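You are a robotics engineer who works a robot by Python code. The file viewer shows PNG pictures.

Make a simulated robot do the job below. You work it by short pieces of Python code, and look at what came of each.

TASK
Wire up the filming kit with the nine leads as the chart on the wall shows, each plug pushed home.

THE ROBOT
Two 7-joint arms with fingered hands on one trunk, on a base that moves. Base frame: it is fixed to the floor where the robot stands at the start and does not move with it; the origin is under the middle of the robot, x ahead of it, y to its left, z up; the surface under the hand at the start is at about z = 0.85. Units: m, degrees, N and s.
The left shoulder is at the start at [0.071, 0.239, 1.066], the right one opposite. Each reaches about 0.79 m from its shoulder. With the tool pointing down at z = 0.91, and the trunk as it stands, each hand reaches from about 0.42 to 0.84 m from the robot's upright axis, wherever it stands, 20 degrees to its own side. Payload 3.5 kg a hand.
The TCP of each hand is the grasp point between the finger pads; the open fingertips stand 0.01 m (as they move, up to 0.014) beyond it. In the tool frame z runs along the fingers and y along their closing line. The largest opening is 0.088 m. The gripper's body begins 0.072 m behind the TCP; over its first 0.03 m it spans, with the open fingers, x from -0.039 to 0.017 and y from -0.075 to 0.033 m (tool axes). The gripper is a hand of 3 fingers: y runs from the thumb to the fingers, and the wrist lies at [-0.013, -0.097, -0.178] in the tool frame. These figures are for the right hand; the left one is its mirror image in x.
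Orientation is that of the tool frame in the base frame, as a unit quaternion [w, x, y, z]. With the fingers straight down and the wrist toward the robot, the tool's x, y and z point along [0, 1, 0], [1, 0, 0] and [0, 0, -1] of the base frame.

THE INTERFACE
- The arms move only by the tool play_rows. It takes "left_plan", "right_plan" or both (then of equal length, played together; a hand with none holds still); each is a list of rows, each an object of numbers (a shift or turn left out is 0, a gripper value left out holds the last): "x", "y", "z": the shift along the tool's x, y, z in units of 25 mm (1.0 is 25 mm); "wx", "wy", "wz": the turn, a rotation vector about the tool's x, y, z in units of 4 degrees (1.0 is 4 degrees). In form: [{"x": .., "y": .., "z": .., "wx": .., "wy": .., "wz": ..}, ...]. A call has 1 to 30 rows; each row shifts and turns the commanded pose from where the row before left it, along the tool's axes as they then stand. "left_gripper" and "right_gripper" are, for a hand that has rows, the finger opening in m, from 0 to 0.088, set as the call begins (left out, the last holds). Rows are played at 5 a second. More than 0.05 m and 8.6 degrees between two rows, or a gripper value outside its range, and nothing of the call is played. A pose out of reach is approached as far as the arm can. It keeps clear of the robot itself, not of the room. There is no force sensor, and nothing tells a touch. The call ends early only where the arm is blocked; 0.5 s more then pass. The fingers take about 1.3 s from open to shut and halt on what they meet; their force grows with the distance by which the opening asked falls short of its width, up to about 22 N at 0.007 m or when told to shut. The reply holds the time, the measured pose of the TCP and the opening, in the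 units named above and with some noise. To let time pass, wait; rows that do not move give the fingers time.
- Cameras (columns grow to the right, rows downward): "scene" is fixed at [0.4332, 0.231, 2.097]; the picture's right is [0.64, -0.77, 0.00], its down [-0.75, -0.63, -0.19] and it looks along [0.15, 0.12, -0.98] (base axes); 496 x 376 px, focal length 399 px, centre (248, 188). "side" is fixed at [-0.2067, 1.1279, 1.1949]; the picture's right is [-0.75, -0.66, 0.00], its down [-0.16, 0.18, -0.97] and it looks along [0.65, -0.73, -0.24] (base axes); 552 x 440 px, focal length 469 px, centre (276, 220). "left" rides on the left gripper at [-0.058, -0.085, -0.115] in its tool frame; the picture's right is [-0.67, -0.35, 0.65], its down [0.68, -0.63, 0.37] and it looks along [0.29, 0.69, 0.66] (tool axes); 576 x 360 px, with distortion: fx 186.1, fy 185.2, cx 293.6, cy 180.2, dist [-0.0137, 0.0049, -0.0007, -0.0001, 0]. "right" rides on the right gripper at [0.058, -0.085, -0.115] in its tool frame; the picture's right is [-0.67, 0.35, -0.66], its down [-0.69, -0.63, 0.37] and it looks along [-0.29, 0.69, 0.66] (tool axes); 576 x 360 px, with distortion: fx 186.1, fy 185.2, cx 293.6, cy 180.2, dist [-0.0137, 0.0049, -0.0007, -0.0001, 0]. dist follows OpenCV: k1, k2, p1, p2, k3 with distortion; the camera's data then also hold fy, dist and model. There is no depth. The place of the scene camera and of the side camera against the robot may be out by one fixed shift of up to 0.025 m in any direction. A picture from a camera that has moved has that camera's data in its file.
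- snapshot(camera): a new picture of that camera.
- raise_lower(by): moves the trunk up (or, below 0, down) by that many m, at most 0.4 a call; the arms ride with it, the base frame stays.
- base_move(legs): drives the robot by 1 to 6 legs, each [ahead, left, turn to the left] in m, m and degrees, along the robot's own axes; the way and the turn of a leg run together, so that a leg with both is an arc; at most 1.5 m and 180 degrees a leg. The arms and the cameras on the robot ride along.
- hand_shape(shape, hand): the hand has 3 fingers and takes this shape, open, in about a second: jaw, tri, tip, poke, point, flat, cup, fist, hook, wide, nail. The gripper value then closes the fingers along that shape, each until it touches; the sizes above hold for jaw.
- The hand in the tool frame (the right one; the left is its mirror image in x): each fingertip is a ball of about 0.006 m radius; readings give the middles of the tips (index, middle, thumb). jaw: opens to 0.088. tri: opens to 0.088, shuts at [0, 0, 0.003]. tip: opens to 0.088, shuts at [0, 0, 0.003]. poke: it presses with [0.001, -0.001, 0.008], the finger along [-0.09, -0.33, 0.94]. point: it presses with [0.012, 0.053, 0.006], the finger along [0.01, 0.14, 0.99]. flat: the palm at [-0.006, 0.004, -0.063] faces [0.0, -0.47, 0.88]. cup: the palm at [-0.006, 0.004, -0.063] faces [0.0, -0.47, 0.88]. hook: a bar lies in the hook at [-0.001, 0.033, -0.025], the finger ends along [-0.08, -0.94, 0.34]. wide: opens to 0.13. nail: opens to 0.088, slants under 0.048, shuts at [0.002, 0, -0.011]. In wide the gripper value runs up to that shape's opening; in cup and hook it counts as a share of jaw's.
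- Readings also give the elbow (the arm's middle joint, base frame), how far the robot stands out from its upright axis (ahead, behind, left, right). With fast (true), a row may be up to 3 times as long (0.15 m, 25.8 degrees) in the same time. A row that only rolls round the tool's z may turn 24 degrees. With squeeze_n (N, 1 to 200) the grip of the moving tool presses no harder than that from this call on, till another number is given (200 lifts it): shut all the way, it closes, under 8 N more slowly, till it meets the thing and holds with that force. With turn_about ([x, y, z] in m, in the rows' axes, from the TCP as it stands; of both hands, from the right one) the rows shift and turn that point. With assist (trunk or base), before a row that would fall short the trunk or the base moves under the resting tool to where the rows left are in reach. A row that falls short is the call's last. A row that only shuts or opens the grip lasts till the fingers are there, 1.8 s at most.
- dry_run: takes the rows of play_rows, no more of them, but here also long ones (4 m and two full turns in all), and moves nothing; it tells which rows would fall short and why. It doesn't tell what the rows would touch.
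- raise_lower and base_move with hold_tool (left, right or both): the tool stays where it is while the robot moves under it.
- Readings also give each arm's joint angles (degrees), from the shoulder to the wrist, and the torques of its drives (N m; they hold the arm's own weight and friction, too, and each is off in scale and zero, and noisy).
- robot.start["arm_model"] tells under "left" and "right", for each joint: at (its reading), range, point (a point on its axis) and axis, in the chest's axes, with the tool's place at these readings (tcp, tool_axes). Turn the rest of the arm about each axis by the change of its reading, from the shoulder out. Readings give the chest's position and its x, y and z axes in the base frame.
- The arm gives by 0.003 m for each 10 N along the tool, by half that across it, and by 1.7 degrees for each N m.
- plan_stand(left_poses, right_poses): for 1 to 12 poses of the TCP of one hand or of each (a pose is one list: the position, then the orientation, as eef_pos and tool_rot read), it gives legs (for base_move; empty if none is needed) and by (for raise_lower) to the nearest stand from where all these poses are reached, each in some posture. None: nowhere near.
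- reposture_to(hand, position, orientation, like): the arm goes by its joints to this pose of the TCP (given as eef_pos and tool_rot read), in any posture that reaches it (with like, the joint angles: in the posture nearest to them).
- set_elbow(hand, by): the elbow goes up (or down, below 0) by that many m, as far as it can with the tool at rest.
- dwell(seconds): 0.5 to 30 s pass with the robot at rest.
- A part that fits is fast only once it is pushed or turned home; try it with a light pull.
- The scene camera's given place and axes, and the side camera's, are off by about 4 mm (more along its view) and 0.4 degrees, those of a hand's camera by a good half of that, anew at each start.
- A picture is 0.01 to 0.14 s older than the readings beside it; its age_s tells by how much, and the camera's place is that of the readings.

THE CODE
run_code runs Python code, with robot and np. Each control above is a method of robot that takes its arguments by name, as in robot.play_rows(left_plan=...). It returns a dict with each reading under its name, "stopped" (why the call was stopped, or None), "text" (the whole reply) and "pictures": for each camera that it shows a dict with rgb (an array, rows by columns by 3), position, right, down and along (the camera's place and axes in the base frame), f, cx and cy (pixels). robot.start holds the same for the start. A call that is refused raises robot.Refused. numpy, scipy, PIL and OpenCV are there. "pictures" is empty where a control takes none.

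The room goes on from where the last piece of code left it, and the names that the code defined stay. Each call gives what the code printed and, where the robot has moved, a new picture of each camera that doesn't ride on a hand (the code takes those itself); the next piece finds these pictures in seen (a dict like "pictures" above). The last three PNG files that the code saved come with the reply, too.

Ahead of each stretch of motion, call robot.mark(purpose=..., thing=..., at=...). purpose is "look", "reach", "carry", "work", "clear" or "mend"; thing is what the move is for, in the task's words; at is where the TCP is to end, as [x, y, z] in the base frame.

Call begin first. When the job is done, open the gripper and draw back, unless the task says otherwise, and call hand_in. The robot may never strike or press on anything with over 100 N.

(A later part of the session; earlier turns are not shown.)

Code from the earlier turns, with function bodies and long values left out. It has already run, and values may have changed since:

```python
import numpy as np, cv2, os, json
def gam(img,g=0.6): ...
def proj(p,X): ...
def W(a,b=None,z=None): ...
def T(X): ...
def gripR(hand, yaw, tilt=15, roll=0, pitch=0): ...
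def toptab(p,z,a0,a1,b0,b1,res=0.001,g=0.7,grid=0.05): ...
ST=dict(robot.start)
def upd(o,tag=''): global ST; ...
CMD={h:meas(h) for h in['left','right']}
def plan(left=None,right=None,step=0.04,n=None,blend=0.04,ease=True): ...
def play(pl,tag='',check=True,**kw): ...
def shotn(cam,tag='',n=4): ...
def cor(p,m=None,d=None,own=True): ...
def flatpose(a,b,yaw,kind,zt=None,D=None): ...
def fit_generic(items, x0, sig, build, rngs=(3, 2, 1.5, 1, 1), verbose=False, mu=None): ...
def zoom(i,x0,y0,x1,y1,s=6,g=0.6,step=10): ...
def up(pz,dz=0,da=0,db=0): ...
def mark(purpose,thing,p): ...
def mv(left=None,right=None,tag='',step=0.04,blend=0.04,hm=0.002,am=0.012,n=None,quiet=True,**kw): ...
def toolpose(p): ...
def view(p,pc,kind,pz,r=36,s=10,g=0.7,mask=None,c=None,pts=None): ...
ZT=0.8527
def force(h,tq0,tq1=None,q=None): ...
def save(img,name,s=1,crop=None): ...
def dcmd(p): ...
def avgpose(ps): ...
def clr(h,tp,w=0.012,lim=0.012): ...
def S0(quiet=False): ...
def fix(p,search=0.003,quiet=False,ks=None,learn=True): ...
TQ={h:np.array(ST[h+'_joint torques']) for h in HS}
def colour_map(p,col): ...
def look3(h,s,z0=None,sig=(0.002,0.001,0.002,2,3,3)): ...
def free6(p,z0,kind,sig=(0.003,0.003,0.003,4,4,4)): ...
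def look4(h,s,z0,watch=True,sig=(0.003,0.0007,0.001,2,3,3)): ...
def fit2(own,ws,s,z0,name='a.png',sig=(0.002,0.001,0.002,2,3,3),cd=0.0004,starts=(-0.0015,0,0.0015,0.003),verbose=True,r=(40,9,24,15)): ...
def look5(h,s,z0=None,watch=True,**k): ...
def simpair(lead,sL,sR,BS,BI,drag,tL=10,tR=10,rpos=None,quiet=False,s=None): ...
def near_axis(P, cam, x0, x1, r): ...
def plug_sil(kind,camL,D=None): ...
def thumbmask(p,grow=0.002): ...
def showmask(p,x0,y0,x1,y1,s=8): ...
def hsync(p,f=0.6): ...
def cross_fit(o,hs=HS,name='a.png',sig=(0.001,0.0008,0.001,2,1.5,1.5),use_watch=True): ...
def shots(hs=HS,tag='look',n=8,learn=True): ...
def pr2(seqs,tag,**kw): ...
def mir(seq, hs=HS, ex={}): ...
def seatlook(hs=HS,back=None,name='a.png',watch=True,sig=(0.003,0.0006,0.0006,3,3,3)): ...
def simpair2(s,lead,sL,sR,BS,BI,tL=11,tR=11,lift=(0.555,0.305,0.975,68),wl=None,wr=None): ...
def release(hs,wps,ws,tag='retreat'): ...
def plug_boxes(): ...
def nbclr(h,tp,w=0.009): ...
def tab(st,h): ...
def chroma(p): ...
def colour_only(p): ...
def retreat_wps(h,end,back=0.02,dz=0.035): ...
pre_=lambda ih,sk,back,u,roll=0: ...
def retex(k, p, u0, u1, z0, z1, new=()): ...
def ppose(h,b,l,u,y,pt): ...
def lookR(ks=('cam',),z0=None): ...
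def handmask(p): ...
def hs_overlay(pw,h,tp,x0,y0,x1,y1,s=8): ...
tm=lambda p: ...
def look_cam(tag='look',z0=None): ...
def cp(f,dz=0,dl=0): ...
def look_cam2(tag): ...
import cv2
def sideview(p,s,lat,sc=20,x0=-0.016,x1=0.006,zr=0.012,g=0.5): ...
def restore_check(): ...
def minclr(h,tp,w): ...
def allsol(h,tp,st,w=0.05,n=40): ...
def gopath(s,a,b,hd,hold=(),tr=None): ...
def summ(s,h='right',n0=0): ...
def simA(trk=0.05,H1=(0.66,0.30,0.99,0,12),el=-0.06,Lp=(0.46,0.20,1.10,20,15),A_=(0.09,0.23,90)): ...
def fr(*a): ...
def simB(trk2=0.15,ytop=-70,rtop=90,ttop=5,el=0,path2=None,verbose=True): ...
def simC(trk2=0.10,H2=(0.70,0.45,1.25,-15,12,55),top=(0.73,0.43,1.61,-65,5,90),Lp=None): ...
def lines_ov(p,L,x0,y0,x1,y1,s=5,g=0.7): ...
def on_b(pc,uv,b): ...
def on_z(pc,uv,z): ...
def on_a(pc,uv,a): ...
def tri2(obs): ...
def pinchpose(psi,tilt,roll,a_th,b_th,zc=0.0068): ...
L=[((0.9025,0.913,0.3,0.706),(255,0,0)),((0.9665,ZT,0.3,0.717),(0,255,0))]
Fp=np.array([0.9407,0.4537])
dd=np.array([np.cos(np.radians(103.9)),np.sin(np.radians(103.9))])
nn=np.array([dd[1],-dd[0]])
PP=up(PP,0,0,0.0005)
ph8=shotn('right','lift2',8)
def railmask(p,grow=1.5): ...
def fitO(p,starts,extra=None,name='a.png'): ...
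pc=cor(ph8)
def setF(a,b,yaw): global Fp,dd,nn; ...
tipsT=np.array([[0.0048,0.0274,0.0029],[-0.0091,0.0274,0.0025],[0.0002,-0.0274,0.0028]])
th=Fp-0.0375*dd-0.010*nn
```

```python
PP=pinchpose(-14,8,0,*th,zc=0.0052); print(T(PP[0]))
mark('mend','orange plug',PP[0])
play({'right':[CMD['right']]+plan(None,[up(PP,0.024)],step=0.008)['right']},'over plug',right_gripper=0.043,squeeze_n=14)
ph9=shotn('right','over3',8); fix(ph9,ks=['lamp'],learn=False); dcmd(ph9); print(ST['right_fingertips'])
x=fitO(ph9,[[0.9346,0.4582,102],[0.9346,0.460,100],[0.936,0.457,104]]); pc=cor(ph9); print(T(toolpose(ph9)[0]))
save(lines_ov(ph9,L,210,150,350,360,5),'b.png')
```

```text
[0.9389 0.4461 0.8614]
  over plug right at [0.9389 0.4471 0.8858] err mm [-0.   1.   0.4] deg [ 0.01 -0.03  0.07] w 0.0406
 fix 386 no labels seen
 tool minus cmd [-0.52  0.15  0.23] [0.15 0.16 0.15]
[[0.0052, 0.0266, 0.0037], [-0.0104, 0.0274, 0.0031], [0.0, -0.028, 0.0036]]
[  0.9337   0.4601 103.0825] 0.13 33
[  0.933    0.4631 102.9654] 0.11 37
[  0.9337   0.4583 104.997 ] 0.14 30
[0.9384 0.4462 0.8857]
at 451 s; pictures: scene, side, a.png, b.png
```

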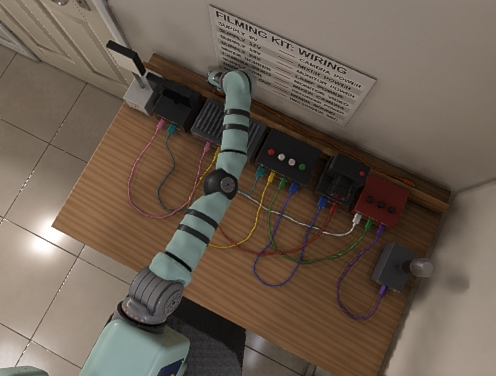

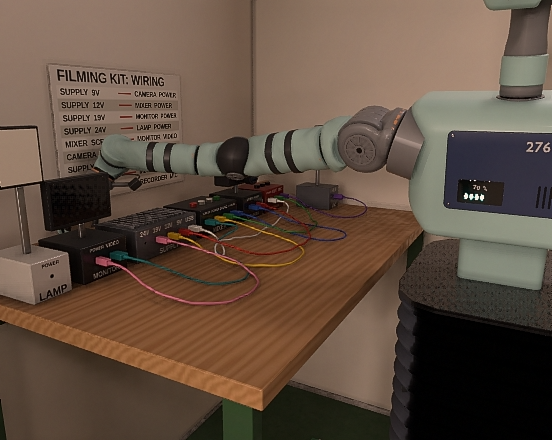

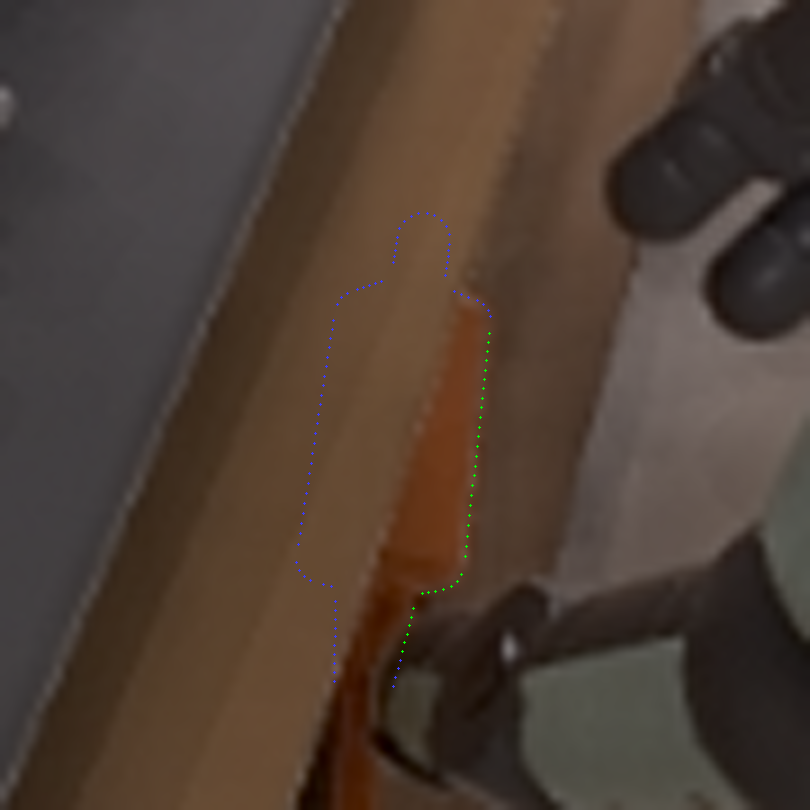

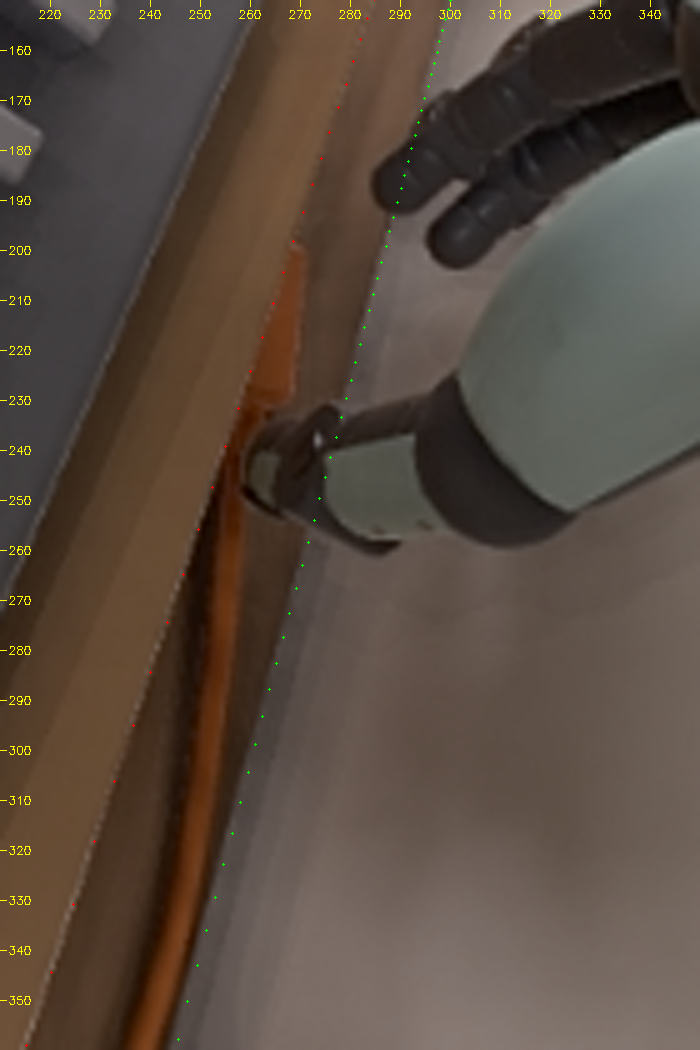

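```python
setF(0.9335,0.4622,103)
tipsT=np.array(ST['right_fingertips'])
th=Fp-0.0378*dd-0.010*nn
PP=pinchpose(-13.5,8,0,*th,zc=0.0048); X=T(PP[0]+tipsT@PP[1].T)
print(T(PP[0]),np.round(np.c_[(X[:,:2]-Fp)@dd,(X[:,:2]-Fp)@nn,X[:,2]-ZT]*1000,1).tolist(),clr('right',PP,0.043,0.008))
TQ['right']=np.array(ST['right_joint torques'])
mv(None,[up(PP,0.017),PP],'down',step=0.009,blend=0.003,hm=-0.001,am=0.004)
print(force('right',TQ['right']),ST['right_fingertips'])
o=upd(robot.play_rows(right_plan=[{}],right_gripper=0.023,squeeze_n=12),'close'); print(ST['right_width'],ST['right_fingertips'],o['stopped'])
o=upd(robot.dwell(seconds=0.6),'wait'); print(ST['right_width'],ST['right_fingertips'])
```

```text
[0.9383 0.4505 0.8619] [[13.4, 9.8, 4.8], [7.2, 23.9, 7.6], [-37.8, -10.0, 5.6]] [('idx', 'table', 0.0), ('mid', 'table', 2.0), ('thb', 'table', 0.0), ('mid2', 'bwall', 7.9), ('mid3', 'bwall', 5.3), ('thb4', 'rail', 3.4)]
  down right at [0.9387 0.4522 0.8624] err mm [0.4 1.8 0.5] deg [0.03 0.2  0.03] w 0.0406
[ 1.2  0.6 -0.9] [[0.0052, 0.0266, 0.0037], [-0.0104, 0.0274, 0.0031], [0.0, -0.028, 0.0036]]
0.0267 [[0.0048, 0.0202, 0.0044], [-0.0088, 0.0195, 0.0035], [0.0006, -0.0214, 0.0033]] None
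0.0214 [[0.0049, 0.0143, 0.0033], [-0.0092, 0.0174, 0.0028], [-0.0004, -0.0129, 0.0007]]
at 453 s; pictures: scene, side
```

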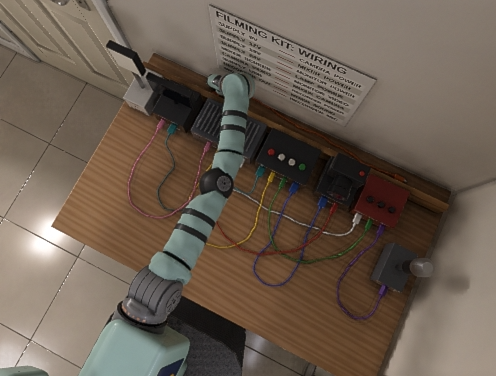

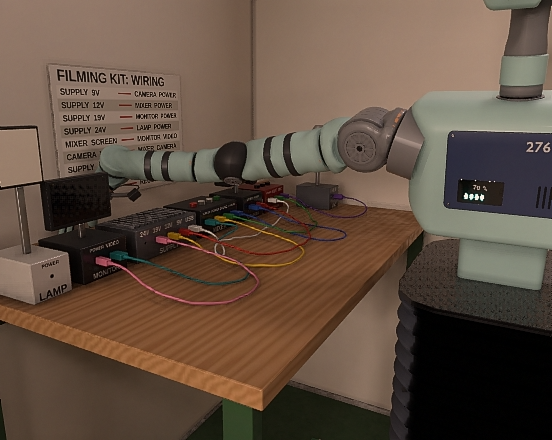

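```python
ph10=shotn('right','closed3',8); fix(ph10,ks=['lamp'],learn=False); dcmd(ph10); save(lines_ov(ph10,L,220,170,360,360,5),'a.png')
tp=toolpose(ph10); pc=cor(ph10); print([np.round(T(tp[0]+tp[1]@np.array(t)),4) for t in ST['right_fingertips']])
s2=shotn('scene','o',8); save(zoom(s2,190,60,290,130,s=12),'c.png')
```

```text
fix 387 no labels seen
 tool minus cmd [ 0.35  0.23 -0.4 ] [-0.01  0.29  0.15]
[array([0.9377, 0.4656, 0.8575]), array([0.9519, 0.4654, 0.8599]), array([0.9362, 0.438 , 0.8609])]
at 453 s; pictures: a.png, c.png
```

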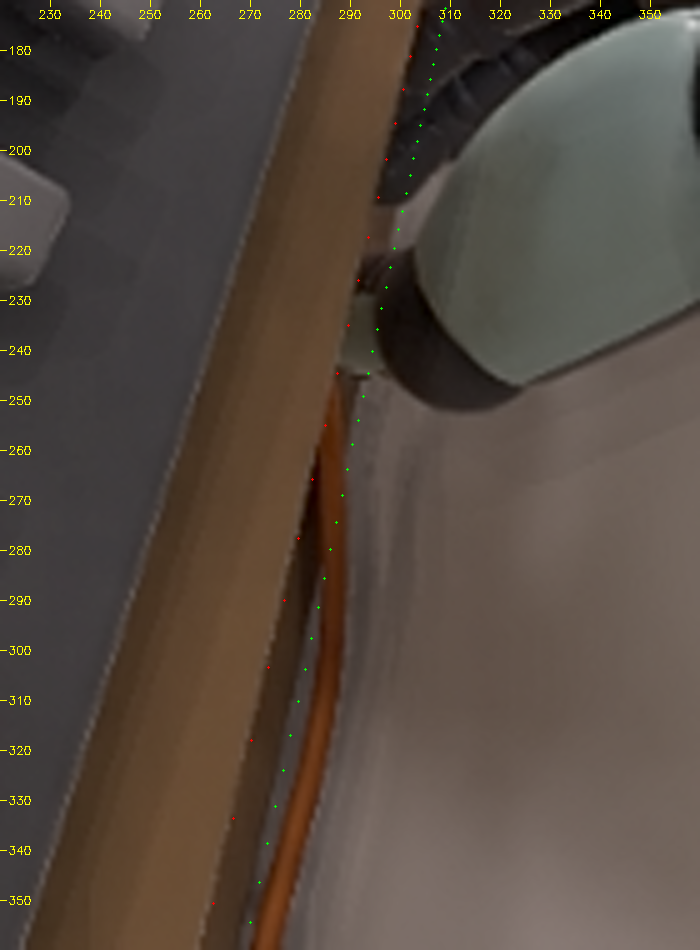

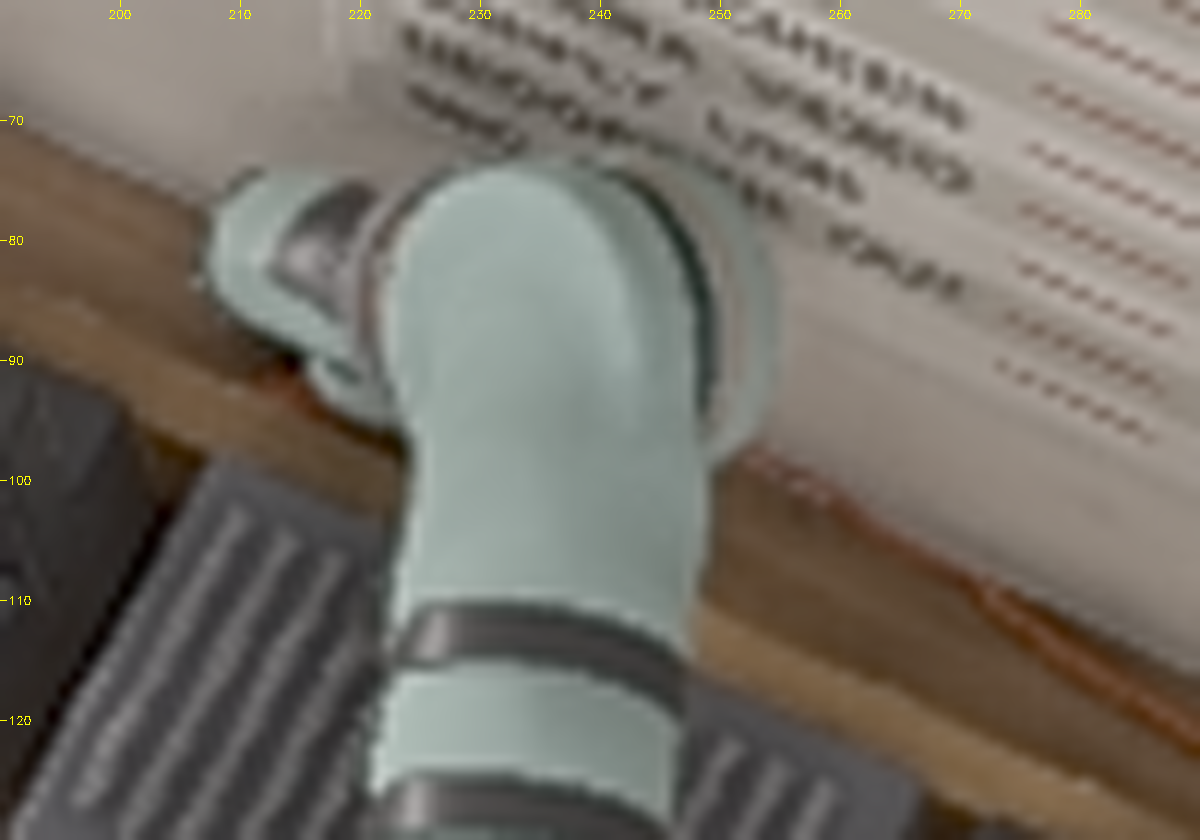

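```python
print([on_z(pc,uv,ZT+0.006) for uv in((286.5,245),(286.3,255),(286.5,270),(286.5,290),(285,310),(280,333),(273,357))])
cs=cor(s2); print([on_z(cs,uv,ZT+0.012) for uv in((211,91.5),(213.5,91),(217,93.5),(214,93))])
print('scene offset check',on_z(cs,(253,98.5),ZT+0.003),on_z(cs,(270,108),ZT+0.003))
save(zoom(s2,200,80,230,105,s=30,g=0.6),'a.png')
```

```text
[array([0.9528, 0.4302, 0.8587]), array([0.955 , 0.4231, 0.8587]), array([0.9587, 0.4133, 0.8587]), array([0.963 , 0.4008, 0.8587]), array([0.9656, 0.3889, 0.8587]), array([0.9652, 0.3761, 0.8587]), array([0.9633, 0.3641, 0.8587])]
[array([0.9289, 0.4768, 0.8647]), array([0.9342, 0.4702, 0.8647]), array([0.9315, 0.4558, 0.8647]), array([0.9286, 0.4655, 0.8647])]
scene offset check [0.9721 0.3435 0.8557] [0.9671 0.2786 0.8557]
at 453 s; pictures: a.png
```

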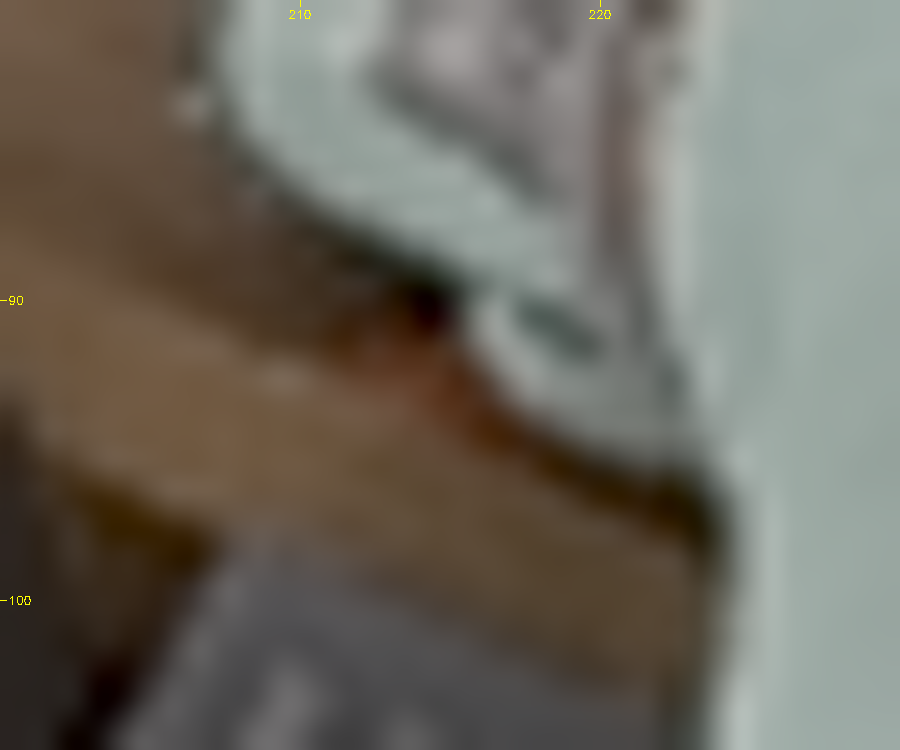

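```python
P2=(PP[0]+W(0.0042,0,-0.0003),gripR('right',-13.5,7.5,-3))
print(clr('right',P2,0.02,0.008))
play({'right':[avgpose([PP,P2]),P2]},'shift')
o=upd(robot.play_rows(right_plan=[{}],right_gripper=0.0,squeeze_n=7.5),'close'); print(ST['right_width'],ST['right_fingertips'],o['stopped'])
for k in range(2):
    o=upd(robot.dwell(seconds=0.6),'wait'); print(ST['right_width'],ST['right_fingertips'])
ph11=shotn('right','closed4',8); fix(ph11,ks=['lamp'],learn=False); dcmd(ph11); save(lines_ov(ph11,L,220,170,360,360,5),'a.png')
s2=shotn('scene','o',8); save(zoom(s2,195,75,235,110,s=24,g=0.6),'c.png')
```

```text
[('idx', 'table', -1.1), ('mid', 'table', 0.8), ('thb', 'table', 0.6), ('mid2', 'bwall', 5.6), ('mid3', 'bwall', 1.9), ('kn2', 'bwall', 5.5), ('flange', 'bwall', 5.1)]
  shift right at [0.9414 0.4498 0.8624] err mm [-1.1 -0.6  0.8] deg [ 0.04 -0.31  0.08] w 0.0227
0.0 [[0.0049, 0.0156, 0.0046], [-0.0101, 0.0008, 0.0042], [0.0004, -0.0045, 0.0048]] None
0.0 [[0.0042, 0.013, 0.0038], [-0.0092, 0.001, 0.0043], [0.0017, -0.0041, 0.0023]]
0.0 [[0.0037, 0.0117, 0.003], [-0.0092, 0.001, 0.0043], [0.0009, -0.0031, 0.0023]]
 fix 389 no labels seen
 tool minus cmd [ 0.23 -0.23  1.31] [-0.08 -0.28  0.02]
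at 457 s; pictures: scene, side, a.png, c.png
```

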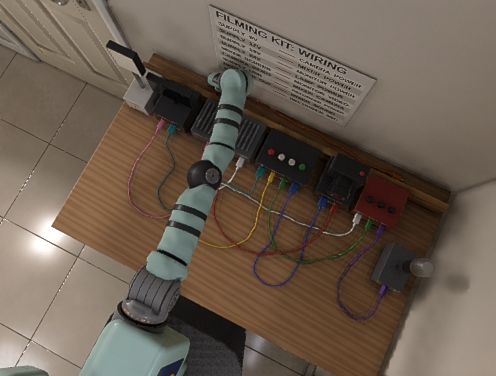

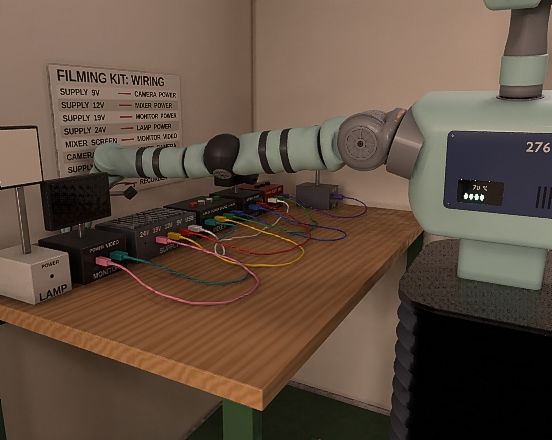

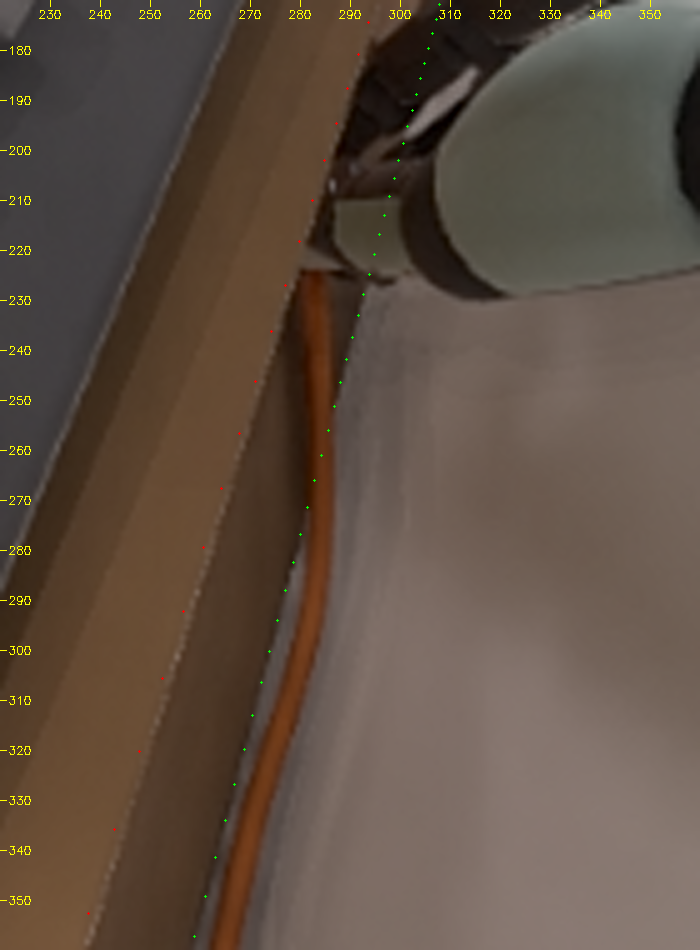

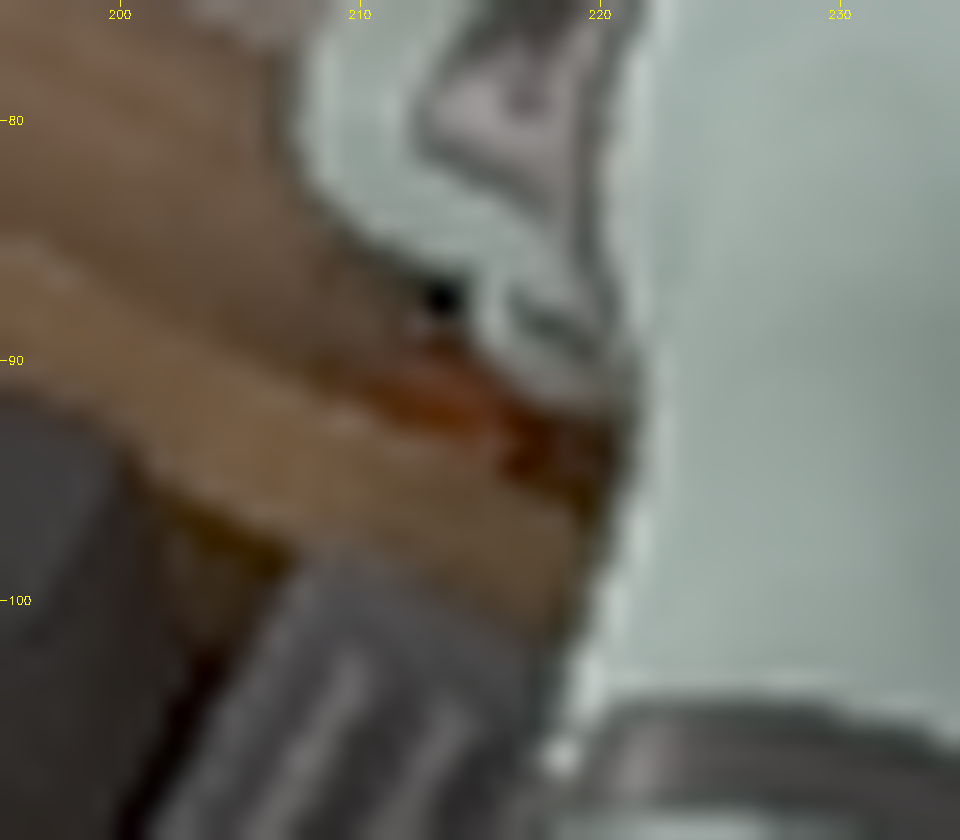

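```python
o=upd(robot.dwell(seconds=0.5),'wait'); print(ST['right_width'],ST['right_fingertips'])
mark('carry','orange plug',up(P2,0.02)[0])
play({'right':[up(P2,0.003),up(P2,0.007),up(P2,0.012),up(P2,0.018),up(P2,0.024)]},'lift')
print(ST['right_fingertips'])
ph12=shotn('right','lift3',8); fix(ph12,ks=['lamp'],learn=False); dcmd(ph12); save(lines_ov(ph12,L,210,150,350,340,5),'a.png')
```

```text
0.0 [[0.0037, 0.0117, 0.003], [-0.0098, -0.0005, 0.0048], [0.0009, -0.0031, 0.0023]]
  lift right at [0.9418 0.4514 0.8867] err mm [-0.7  0.9  1.1] deg [ 0.06 -0.2   0.07] w 0.0
[[0.0037, 0.0117, 0.003], [-0.0083, -0.0005, 0.0039], [0.0016, -0.0028, 0.0027]]
 fix 391 no labels seen
 tool minus cmd [-1.06  0.19  1.56] [-0.07 -0.18  0.2 ]
at 458 s; pictures: scene, side, a.png
```

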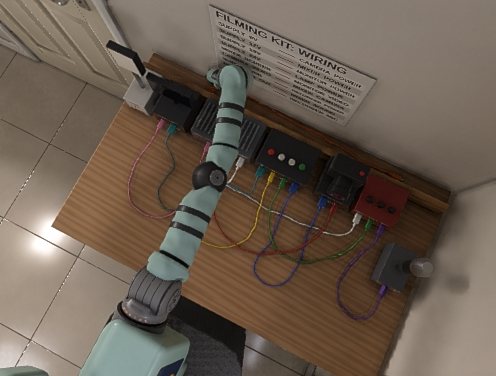

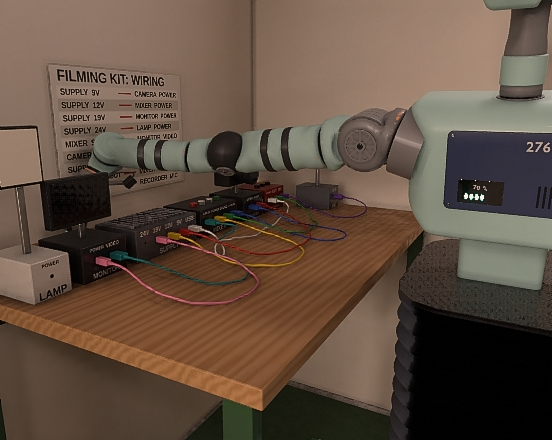

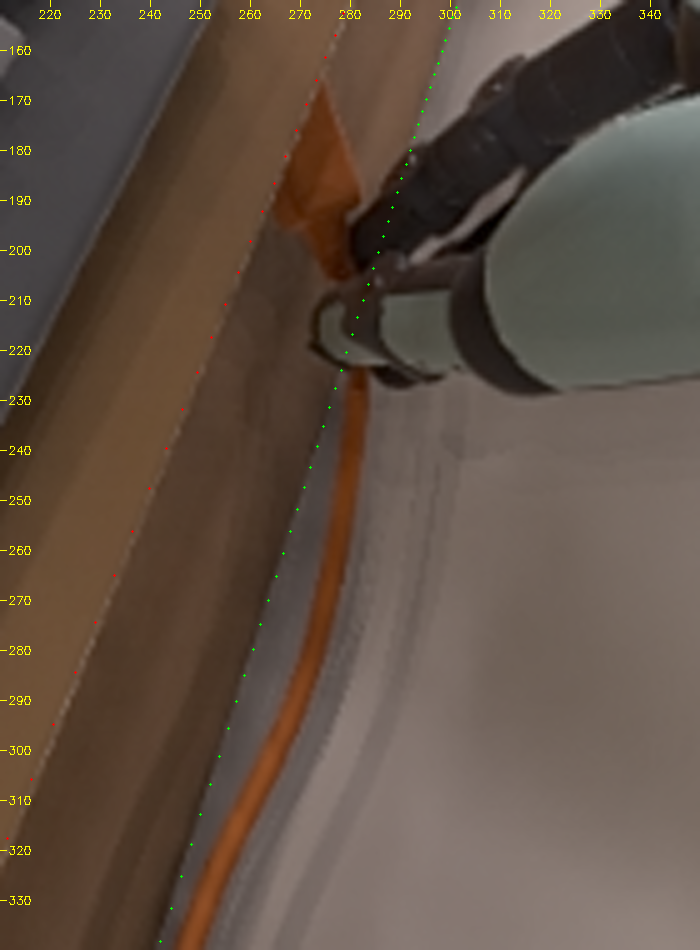

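```python
P3=fr(0.930,0.445,0.965,-13.5,10,0)
mark('carry','orange lead',P3[0])
mv(None,[up(P2,0.07),P3],'lift',step=0.018,blend=0.02,hm=0.001,am=0.003)
print(ST['right_fingertips'])
ph13=shotn('right','lift4',8); fix(ph13,ks=['lamp'],learn=False); dcmd(ph13); save(zoom(ph13,220,130,340,260,s=8),'a.png'); save(cv2.resize(gam(ph13['rgb']),None,fx=2,fy=2),'b.png')
```

```text
lift right at [0.9299 0.4458 0.9665] err mm [-0.1  0.8  1.5] deg [0.01 0.13 0.03] w 0.0
[[0.0047, 0.0111, 0.003], [-0.0088, -0.0005, 0.0036], [0.0005, -0.0018, 0.0032]]
 fix 392 no labels seen
 tool minus cmd [-1.53 -0.76  1.38] [ 0.04  0.14 -0.05]
at 460 s; pictures: scene, side, a.png, b.png
```

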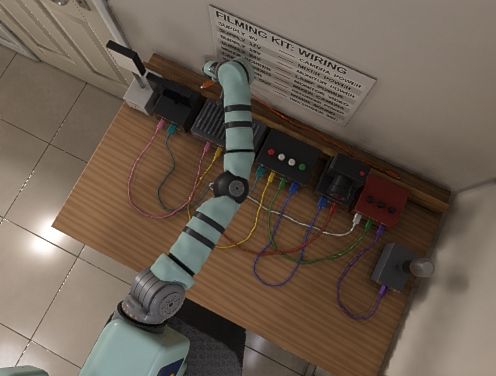

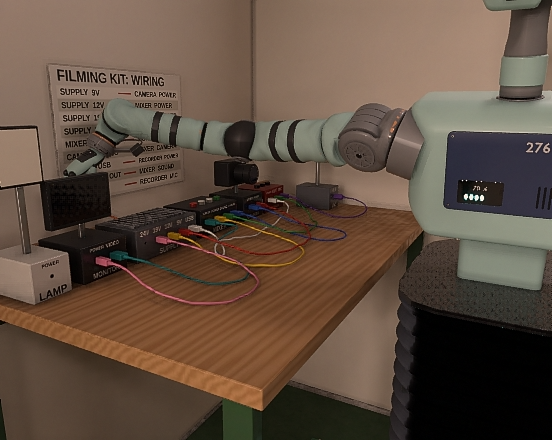

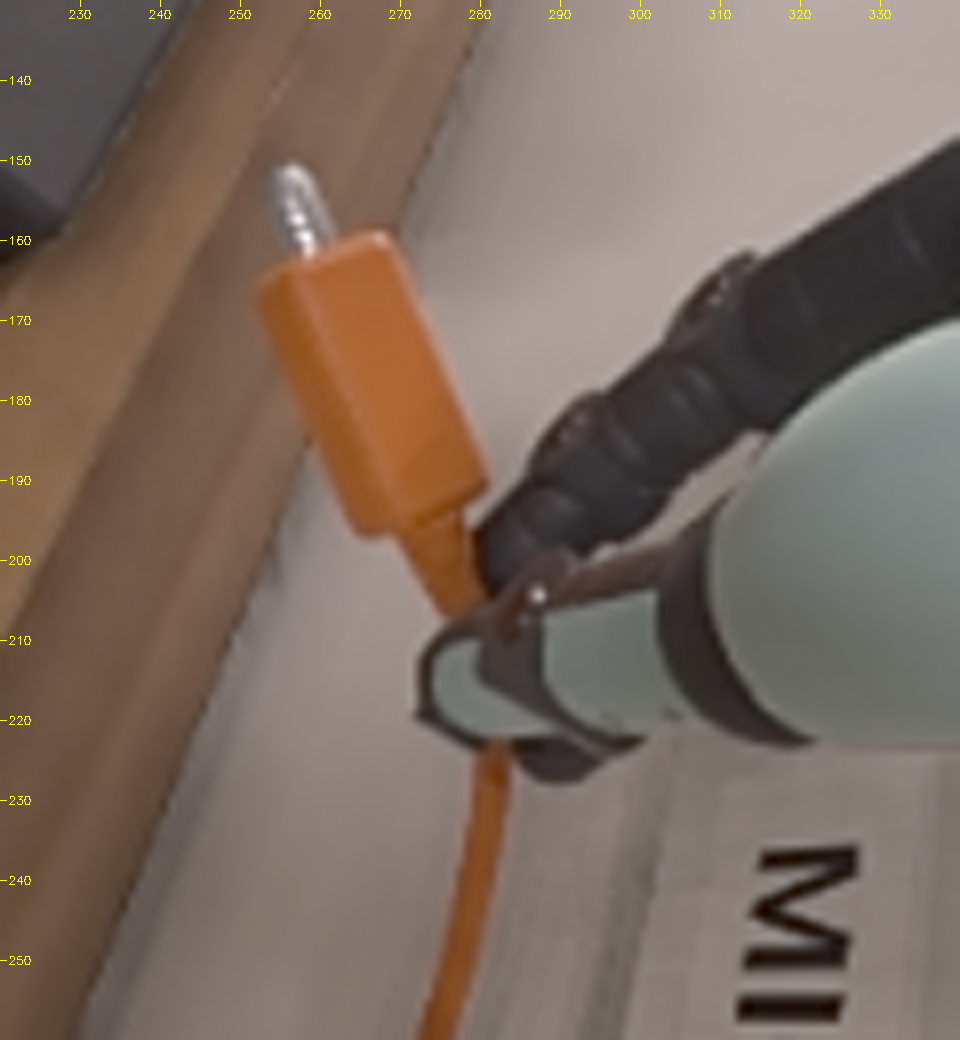

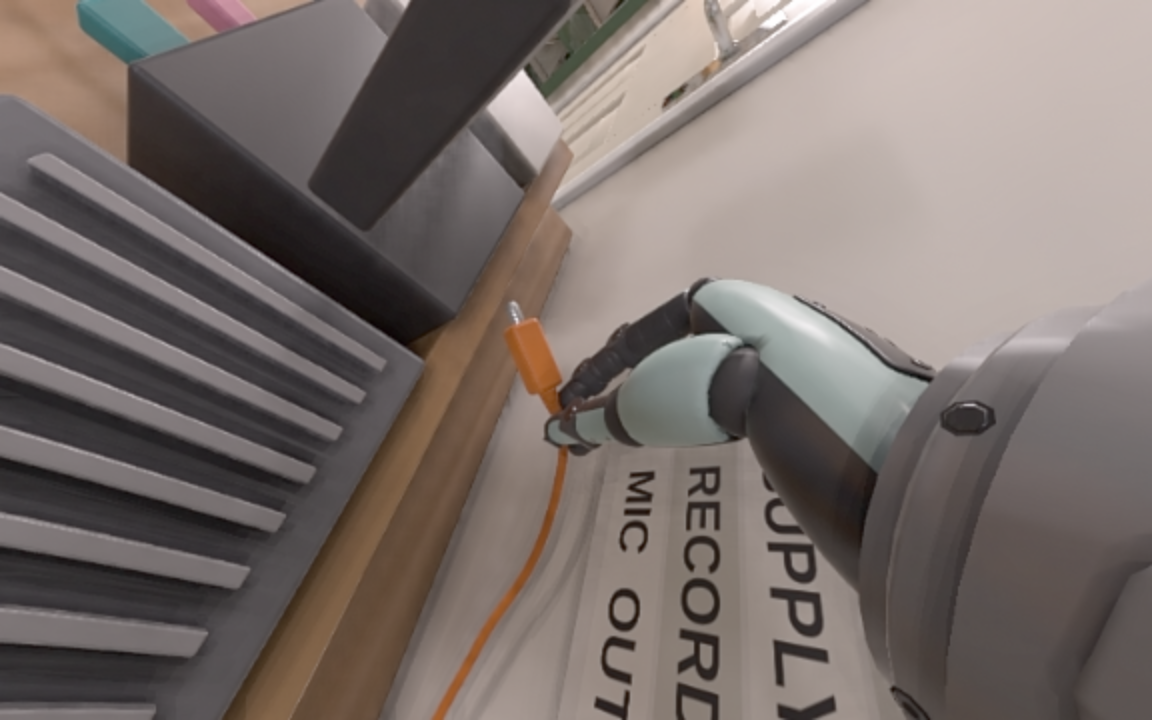

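```python
wps=[fr(0.922,0.40,0.985,-15,10,0),fr(0.86,0.385,1.0,-22,10,5),fr(0.74,0.40,0.99,-35,9,8),fr(0.655,0.50,0.96,-48,8,8),fr(0.635,0.622,0.915,-58,7,2)]
for el in(0,-0.04,-0.07):
    s=S0(True)
    if el: s.elbow('right',el)
    for w_ in wps+[fr(0.635,0.622,0.864,-58,7,0)]:
        n0=len(s.log); s.move(None,[w_]); print(el,np.round(T(w_[0]),2),summ(s,n0=n0))
print(ST['right_joint angles'],T(ST['right_elbow']))
```

```text
0 [0.92 0.4  0.98] e0 lim30(j1) q4 48 sv 0.053 hand 19 mid3/bwall arm 27 flange/bwall q [-36  75  68  53 116 -86 -25] el [0.62 0.19 1.1 ]
0 [0.86 0.38 1.  ] e0 lim17(j1) q4 62 sv 0.074 hand 39 mid3/bwall arm 51 flange/bwall q [-49  61  76  84 109 -79  -5] el [0.58 0.11 1.08]
0 [0.74 0.4  0.99] e0 lim8(j1) q4 91 sv 0.096 hand 32 idx3/screen arm 108 flange/screen q [-58  48  75 122  89 -75  36] el [0.54 0.05 1.09]
0 [0.66 0.5  0.96] e0 lim8(j1) q4 125 sv 0.087 hand 55 mid/sup arm 136 flange/screen q [-56  70  60 135  73 -93  93] el [0.6  0.14 1.13]
0 [0.63 0.62 0.92] e0 lim11(j4) q4 113 sv 0.089 hand 77 idx3/table arm 143 flange/table q [-50 109  40 113  82 -84 119] el [0.61 0.32 1.21]
0 [0.63 0.62 0.86] e0 lim10(j1) q4 110 sv 0.091 hand 25 idx3/table arm 94 flange/table q [-56 117  34 110  76 -70 123] el [0.6  0.35 1.22]
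-0.04 [0.92 0.4  0.98] e0 lim47(j4) q4 49 sv 0.059 hand 19 mid3/bwall arm 27 flange/bwall q [ -13   71   79   53   95 -107  -20] el [0.62 0.24 1.05]
-0.04 [0.86 0.38 1.  ] e0 lim46(j1) q4 63 sv 0.082 hand 39 mid3/bwall arm 51 flange/bwall q [ -20   56   84   85   99 -111    2] el [0.59 0.18 1.  ]
-0.04 [0.74 0.4  0.99] e0 lim21(j4) q4 91 sv 0.110 hand 32 idx3/screen arm 36 elbow/table q [ -27   42   80  123   94 -111   37] el [0.54 0.13 0.96]
-0.04 [0.66 0.5  0.96] e0 lim7(j4) q4 126 sv 0.072 hand 55 mid/sup arm 36 elbow/table q [ -24   54   53  137   80 -122   85] el [0.58 0.17 0.98]
-0.04 [0.63 0.62 0.92] e0 lim10(j4) q4 117 sv 0.072 hand 77 idx3/table arm 68 elbow/table q [   2   72   16  117   80 -125  112] el [0.62 0.3  1.03]
-0.04 [0.63 0.62 0.86] e0 lim28(j4) q4 114 sv 0.076 hand 25 idx3/table arm 75 elbow/table q [   2   66   11  114   72 -119  108] el [0.61 0.3  1.  ]
-0.07 [0.92 0.4  0.98] e0 lim41(j6) q4 49 sv 0.058 hand 19 mid3/bwall arm 27 flange/bwall q [   9   70   91   53   75 -123  -21] el [0.62 0.3  1.04]
-0.07 [0.86 0.38 1.  ] e0 lim21(j6) q4 63 sv 0.075 hand 39 mid3/bwall arm 48 elbow/table q [  10   56   94   85   89 -143    5] el [0.59 0.3  0.97]
-0.07 [0.74 0.4  0.99] e0 lim16(j6) q4 91 sv 0.076 hand 32 idx3/screen arm -22 elbow/table q [   0   38   86  123  101 -148   42] el [0.54 0.25 0.9 ]
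-0.07 [0.66 0.5  0.96] e0 lim6(j4) q4 126 sv 0.037 hand 55 mid/sup arm -44 elbow/table q [   4   34   56  138   83 -154   76] el [0.52 0.28 0.88]
-0.07 [0.63 0.62 0.92] e0 lim8(j4) q4 118 sv 0.036 hand 77 idx3/table arm -44 elbow/table q [  20   36   32  118   63 -151   90] el [0.51 0.37 0.89]
-0.07 [0.63 0.62 0.86] e0 lim18(j6) q4 114 sv 0.068 hand 25 idx3/table arm -37 elbow/table q [  13   37   27  114   57 -136   88] el [0.52 0.34 0.89]
[-24.6, 79.7, 56.2, 44.9, 115.1, -82.8, -28.6] [0.6295 0.2415 1.1   ]
at 460 s; pictures: none, as the robot has not moved
```

```python
for yend,rl in((-45,5),(-45,15),(-35,10),(-52,12)):
  wps=[fr(0.922,0.40,0.985,-14,10,rl*0.3),fr(0.86,0.385,1.0,-15,10,rl*0.7),fr(0.745,0.405,0.99,-18,9,rl),fr(0.665,0.51,0.96,(yend-18)/2,8,rl),fr(0.64,0.622,0.915,yend,7,rl*0.3),fr(0.64,0.622,0.864,yend,7,0)]
  for el in(0,-0.015,-0.03):
    s=S0(True)
    if el: s.elbow('right',el)
    n0=len(s.log); s.move(None,wps); print(yend,rl,el,summ(s,n0=n0))
```

```text
-45 5 0 e0 lim12(j1) q4 48 sv 0.054 hand 20 mid3/bwall arm 28 flange/bwall q [-45 111  24 111  68 -62 107] el [0.61 0.32 1.21]
-45 5 -0.015 e0 lim16(j4) q4 49 sv 0.045 hand 20 mid3/bwall arm 28 flange/bwall q [-15  96   5 113  70 -77 101] el [0.63 0.29 1.14]
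-45 5 -0.03 e0 lim15(j4) q4 49 sv 0.059 hand 20 mid3/bwall arm 28 flange/bwall q [  -6   72   14  114   69 -100   90] el [0.62 0.27 1.03]
-45 15 0 e0 lim10(j4) q4 49 sv 0.055 hand 20 mid3/bwall arm 28 flange/bwall q [-11  85   9 114  70 -88  96] el [0.63 0.28 1.09]
-45 15 -0.015 e0 lim10(j4) q4 49 sv 0.058 hand 20 mid3/bwall arm 28 flange/bwall q [  -6   70   15  114   68 -101   89] el [0.61 0.27 1.02]
-45 15 -0.03 e0 lim10(j4) q4 50 sv 0.061 hand 20 mid3/bwall arm 13 elbow/table q [   1   54   22  115   65 -114   81] el [0.58 0.29 0.95]
-35 10 0 e0 lim14(j4) q4 49 sv 0.055 hand 20 mid3/bwall arm 28 flange/bwall q [-22  92  14 113  68 -70  86] el [0.63 0.27 1.13]
-35 10 -0.015 e0 lim14(j4) q4 49 sv 0.057 hand 20 mid3/bwall arm 28 flange/bwall q [-13  76  17 114  68 -86  78] el [0.62 0.26 1.05]
-35 10 -0.03 e0 lim13(j4) q4 49 sv 0.060 hand 20 mid3/bwall arm 28 flange/bwall q [  -5   59   22  114   67 -101   70] el [0.59 0.26 0.97]
-52 12 0 e0 lim11(j4) q4 49 sv 0.015 hand 20 mid3/bwall arm 28 flange/bwall q [ -7  99  -5 113  73 -81 111] el [0.63 0.31 1.16]
-52 12 -0.015 e0 lim11(j4) q4 49 sv 0.058 hand 20 mid3/bwall arm 28 flange/bwall q [ -6  80   7 113  72 -99 104] el [0.63 0.29 1.07]
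-52 12 -0.03 e0 lim10(j4) q4 49 sv 0.060 hand 20 mid3/bwall arm 28 flange/bwall q [   0   62   16  114   68 -115   95] el [0.6  0.29 0.98]
at 460 s; pictures: none, as the robot has not moved
```

```python
yend,rl=-46,17
wps=[fr(0.922,0.40,0.985,-14,10,rl*0.3),fr(0.86,0.385,1.0,-15,10,rl*0.7),fr(0.745,0.405,0.99,-18,9,rl),fr(0.67,0.51,0.955,(yend-18)/2,8,rl),fr(0.64,0.622,0.895,yend,7,rl*0.3)]
s=S0(True); s.move(None,wps); print(summ(s))
mark('carry','orange plug',W(0.64,0.622,0.864))
mv(None,wps,'carry',step=0.032,blend=0.04,hm=0.002,am=0.008)
print(ST['right_fingertips'],ST['right_joint angles'])
ph14=shotn('right','carried',6); save(cv2.resize(gam(ph14['rgb']),None,fx=2,fy=2),'b.png')
```

```text
e0 lim10(j4) q4 49 sv 0.056 hand 20 mid3/bwall arm 28 flange/bwall q [ -10   75   18  118   68 -101   96] el [0.62 0.27 1.05]
  carry right at [0.6394 0.6208 0.8962] err mm [-0.6 -1.2  1.2] deg [-0.09 -0.22 -0.01] w 0.0
[[0.0061, 0.0082, 0.0036], [-0.0088, 0.0002, 0.002], [0.0012, 0.0021, 0.0009]] [-7.8, 71.2, 18.6, 118.6, 66.5, -103.6, 94.0]
at 464 s; pictures: scene, side, b.png
```

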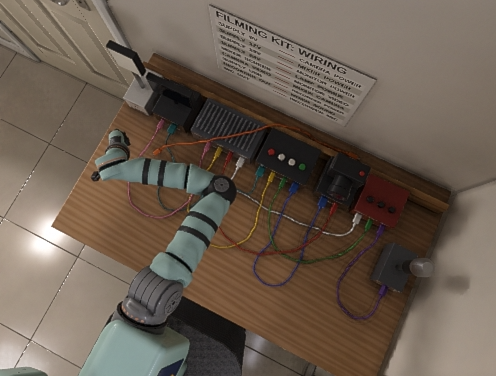

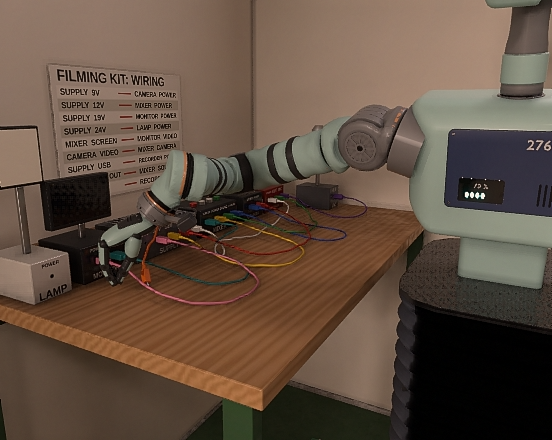

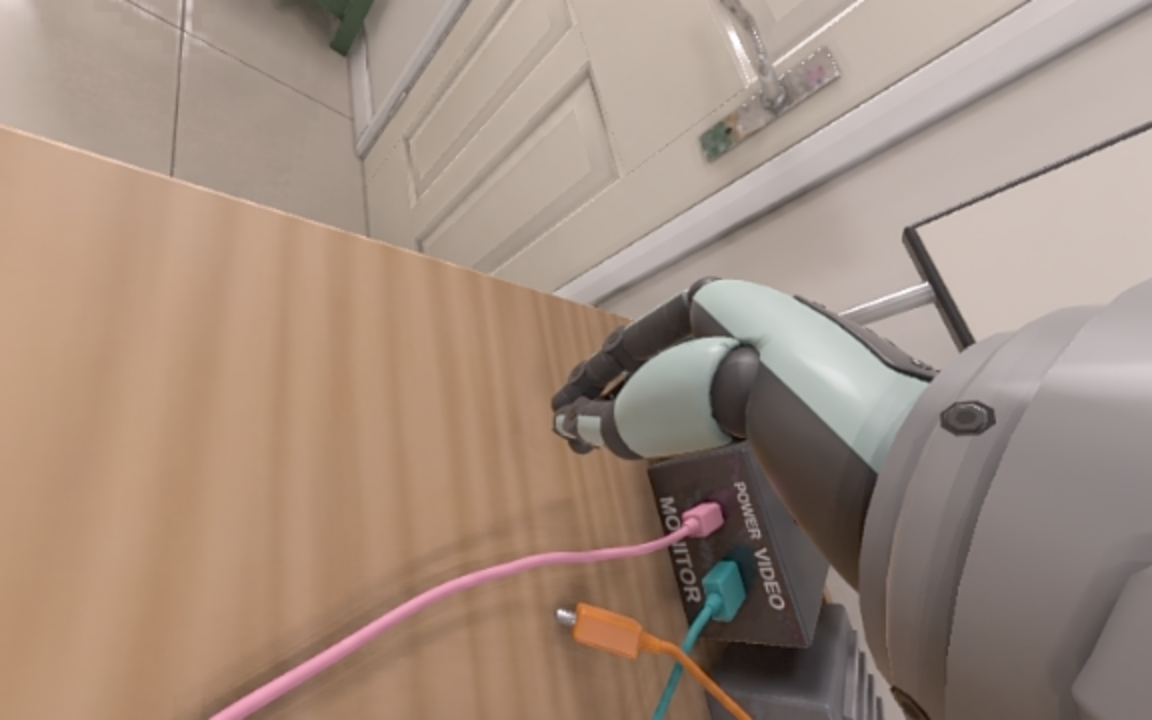

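```python
sc=shotn('scene','o',12); sd_=shotn('side','o',12)
save(toptab(cor(sc),0.86,0.50,1.0,0.0,0.72,res=0.0005),'a.png')
save(zoom(sd_,80,190,220,310,s=9),'b.png')
fix(ph14,search=0.004); dcmd(ph14); pc=cor(ph14)
print([on_z(pc,uv,ZT+0.006) for uv in((279,308),(287.5,310.5),(320,321))])
save(zoom(ph14,250,240,400,360,s=8),'c.png')
```

```text
fix 393 right carried {'mon': 15} med 0.05 max 0.18 [-2.4 -0.2  0.6] [ 0.05  0.01 -0.06] sd 0.34
 tool minus cmd [-2.11  0.41  0.99] [-0.09 -0.18 -0.26]
[array([0.6494, 0.5466, 0.8587]), array([0.6588, 0.5405, 0.8587]), array([0.7023, 0.5113, 0.8587])]
at 464 s; pictures: a.png, b.png, c.png
```

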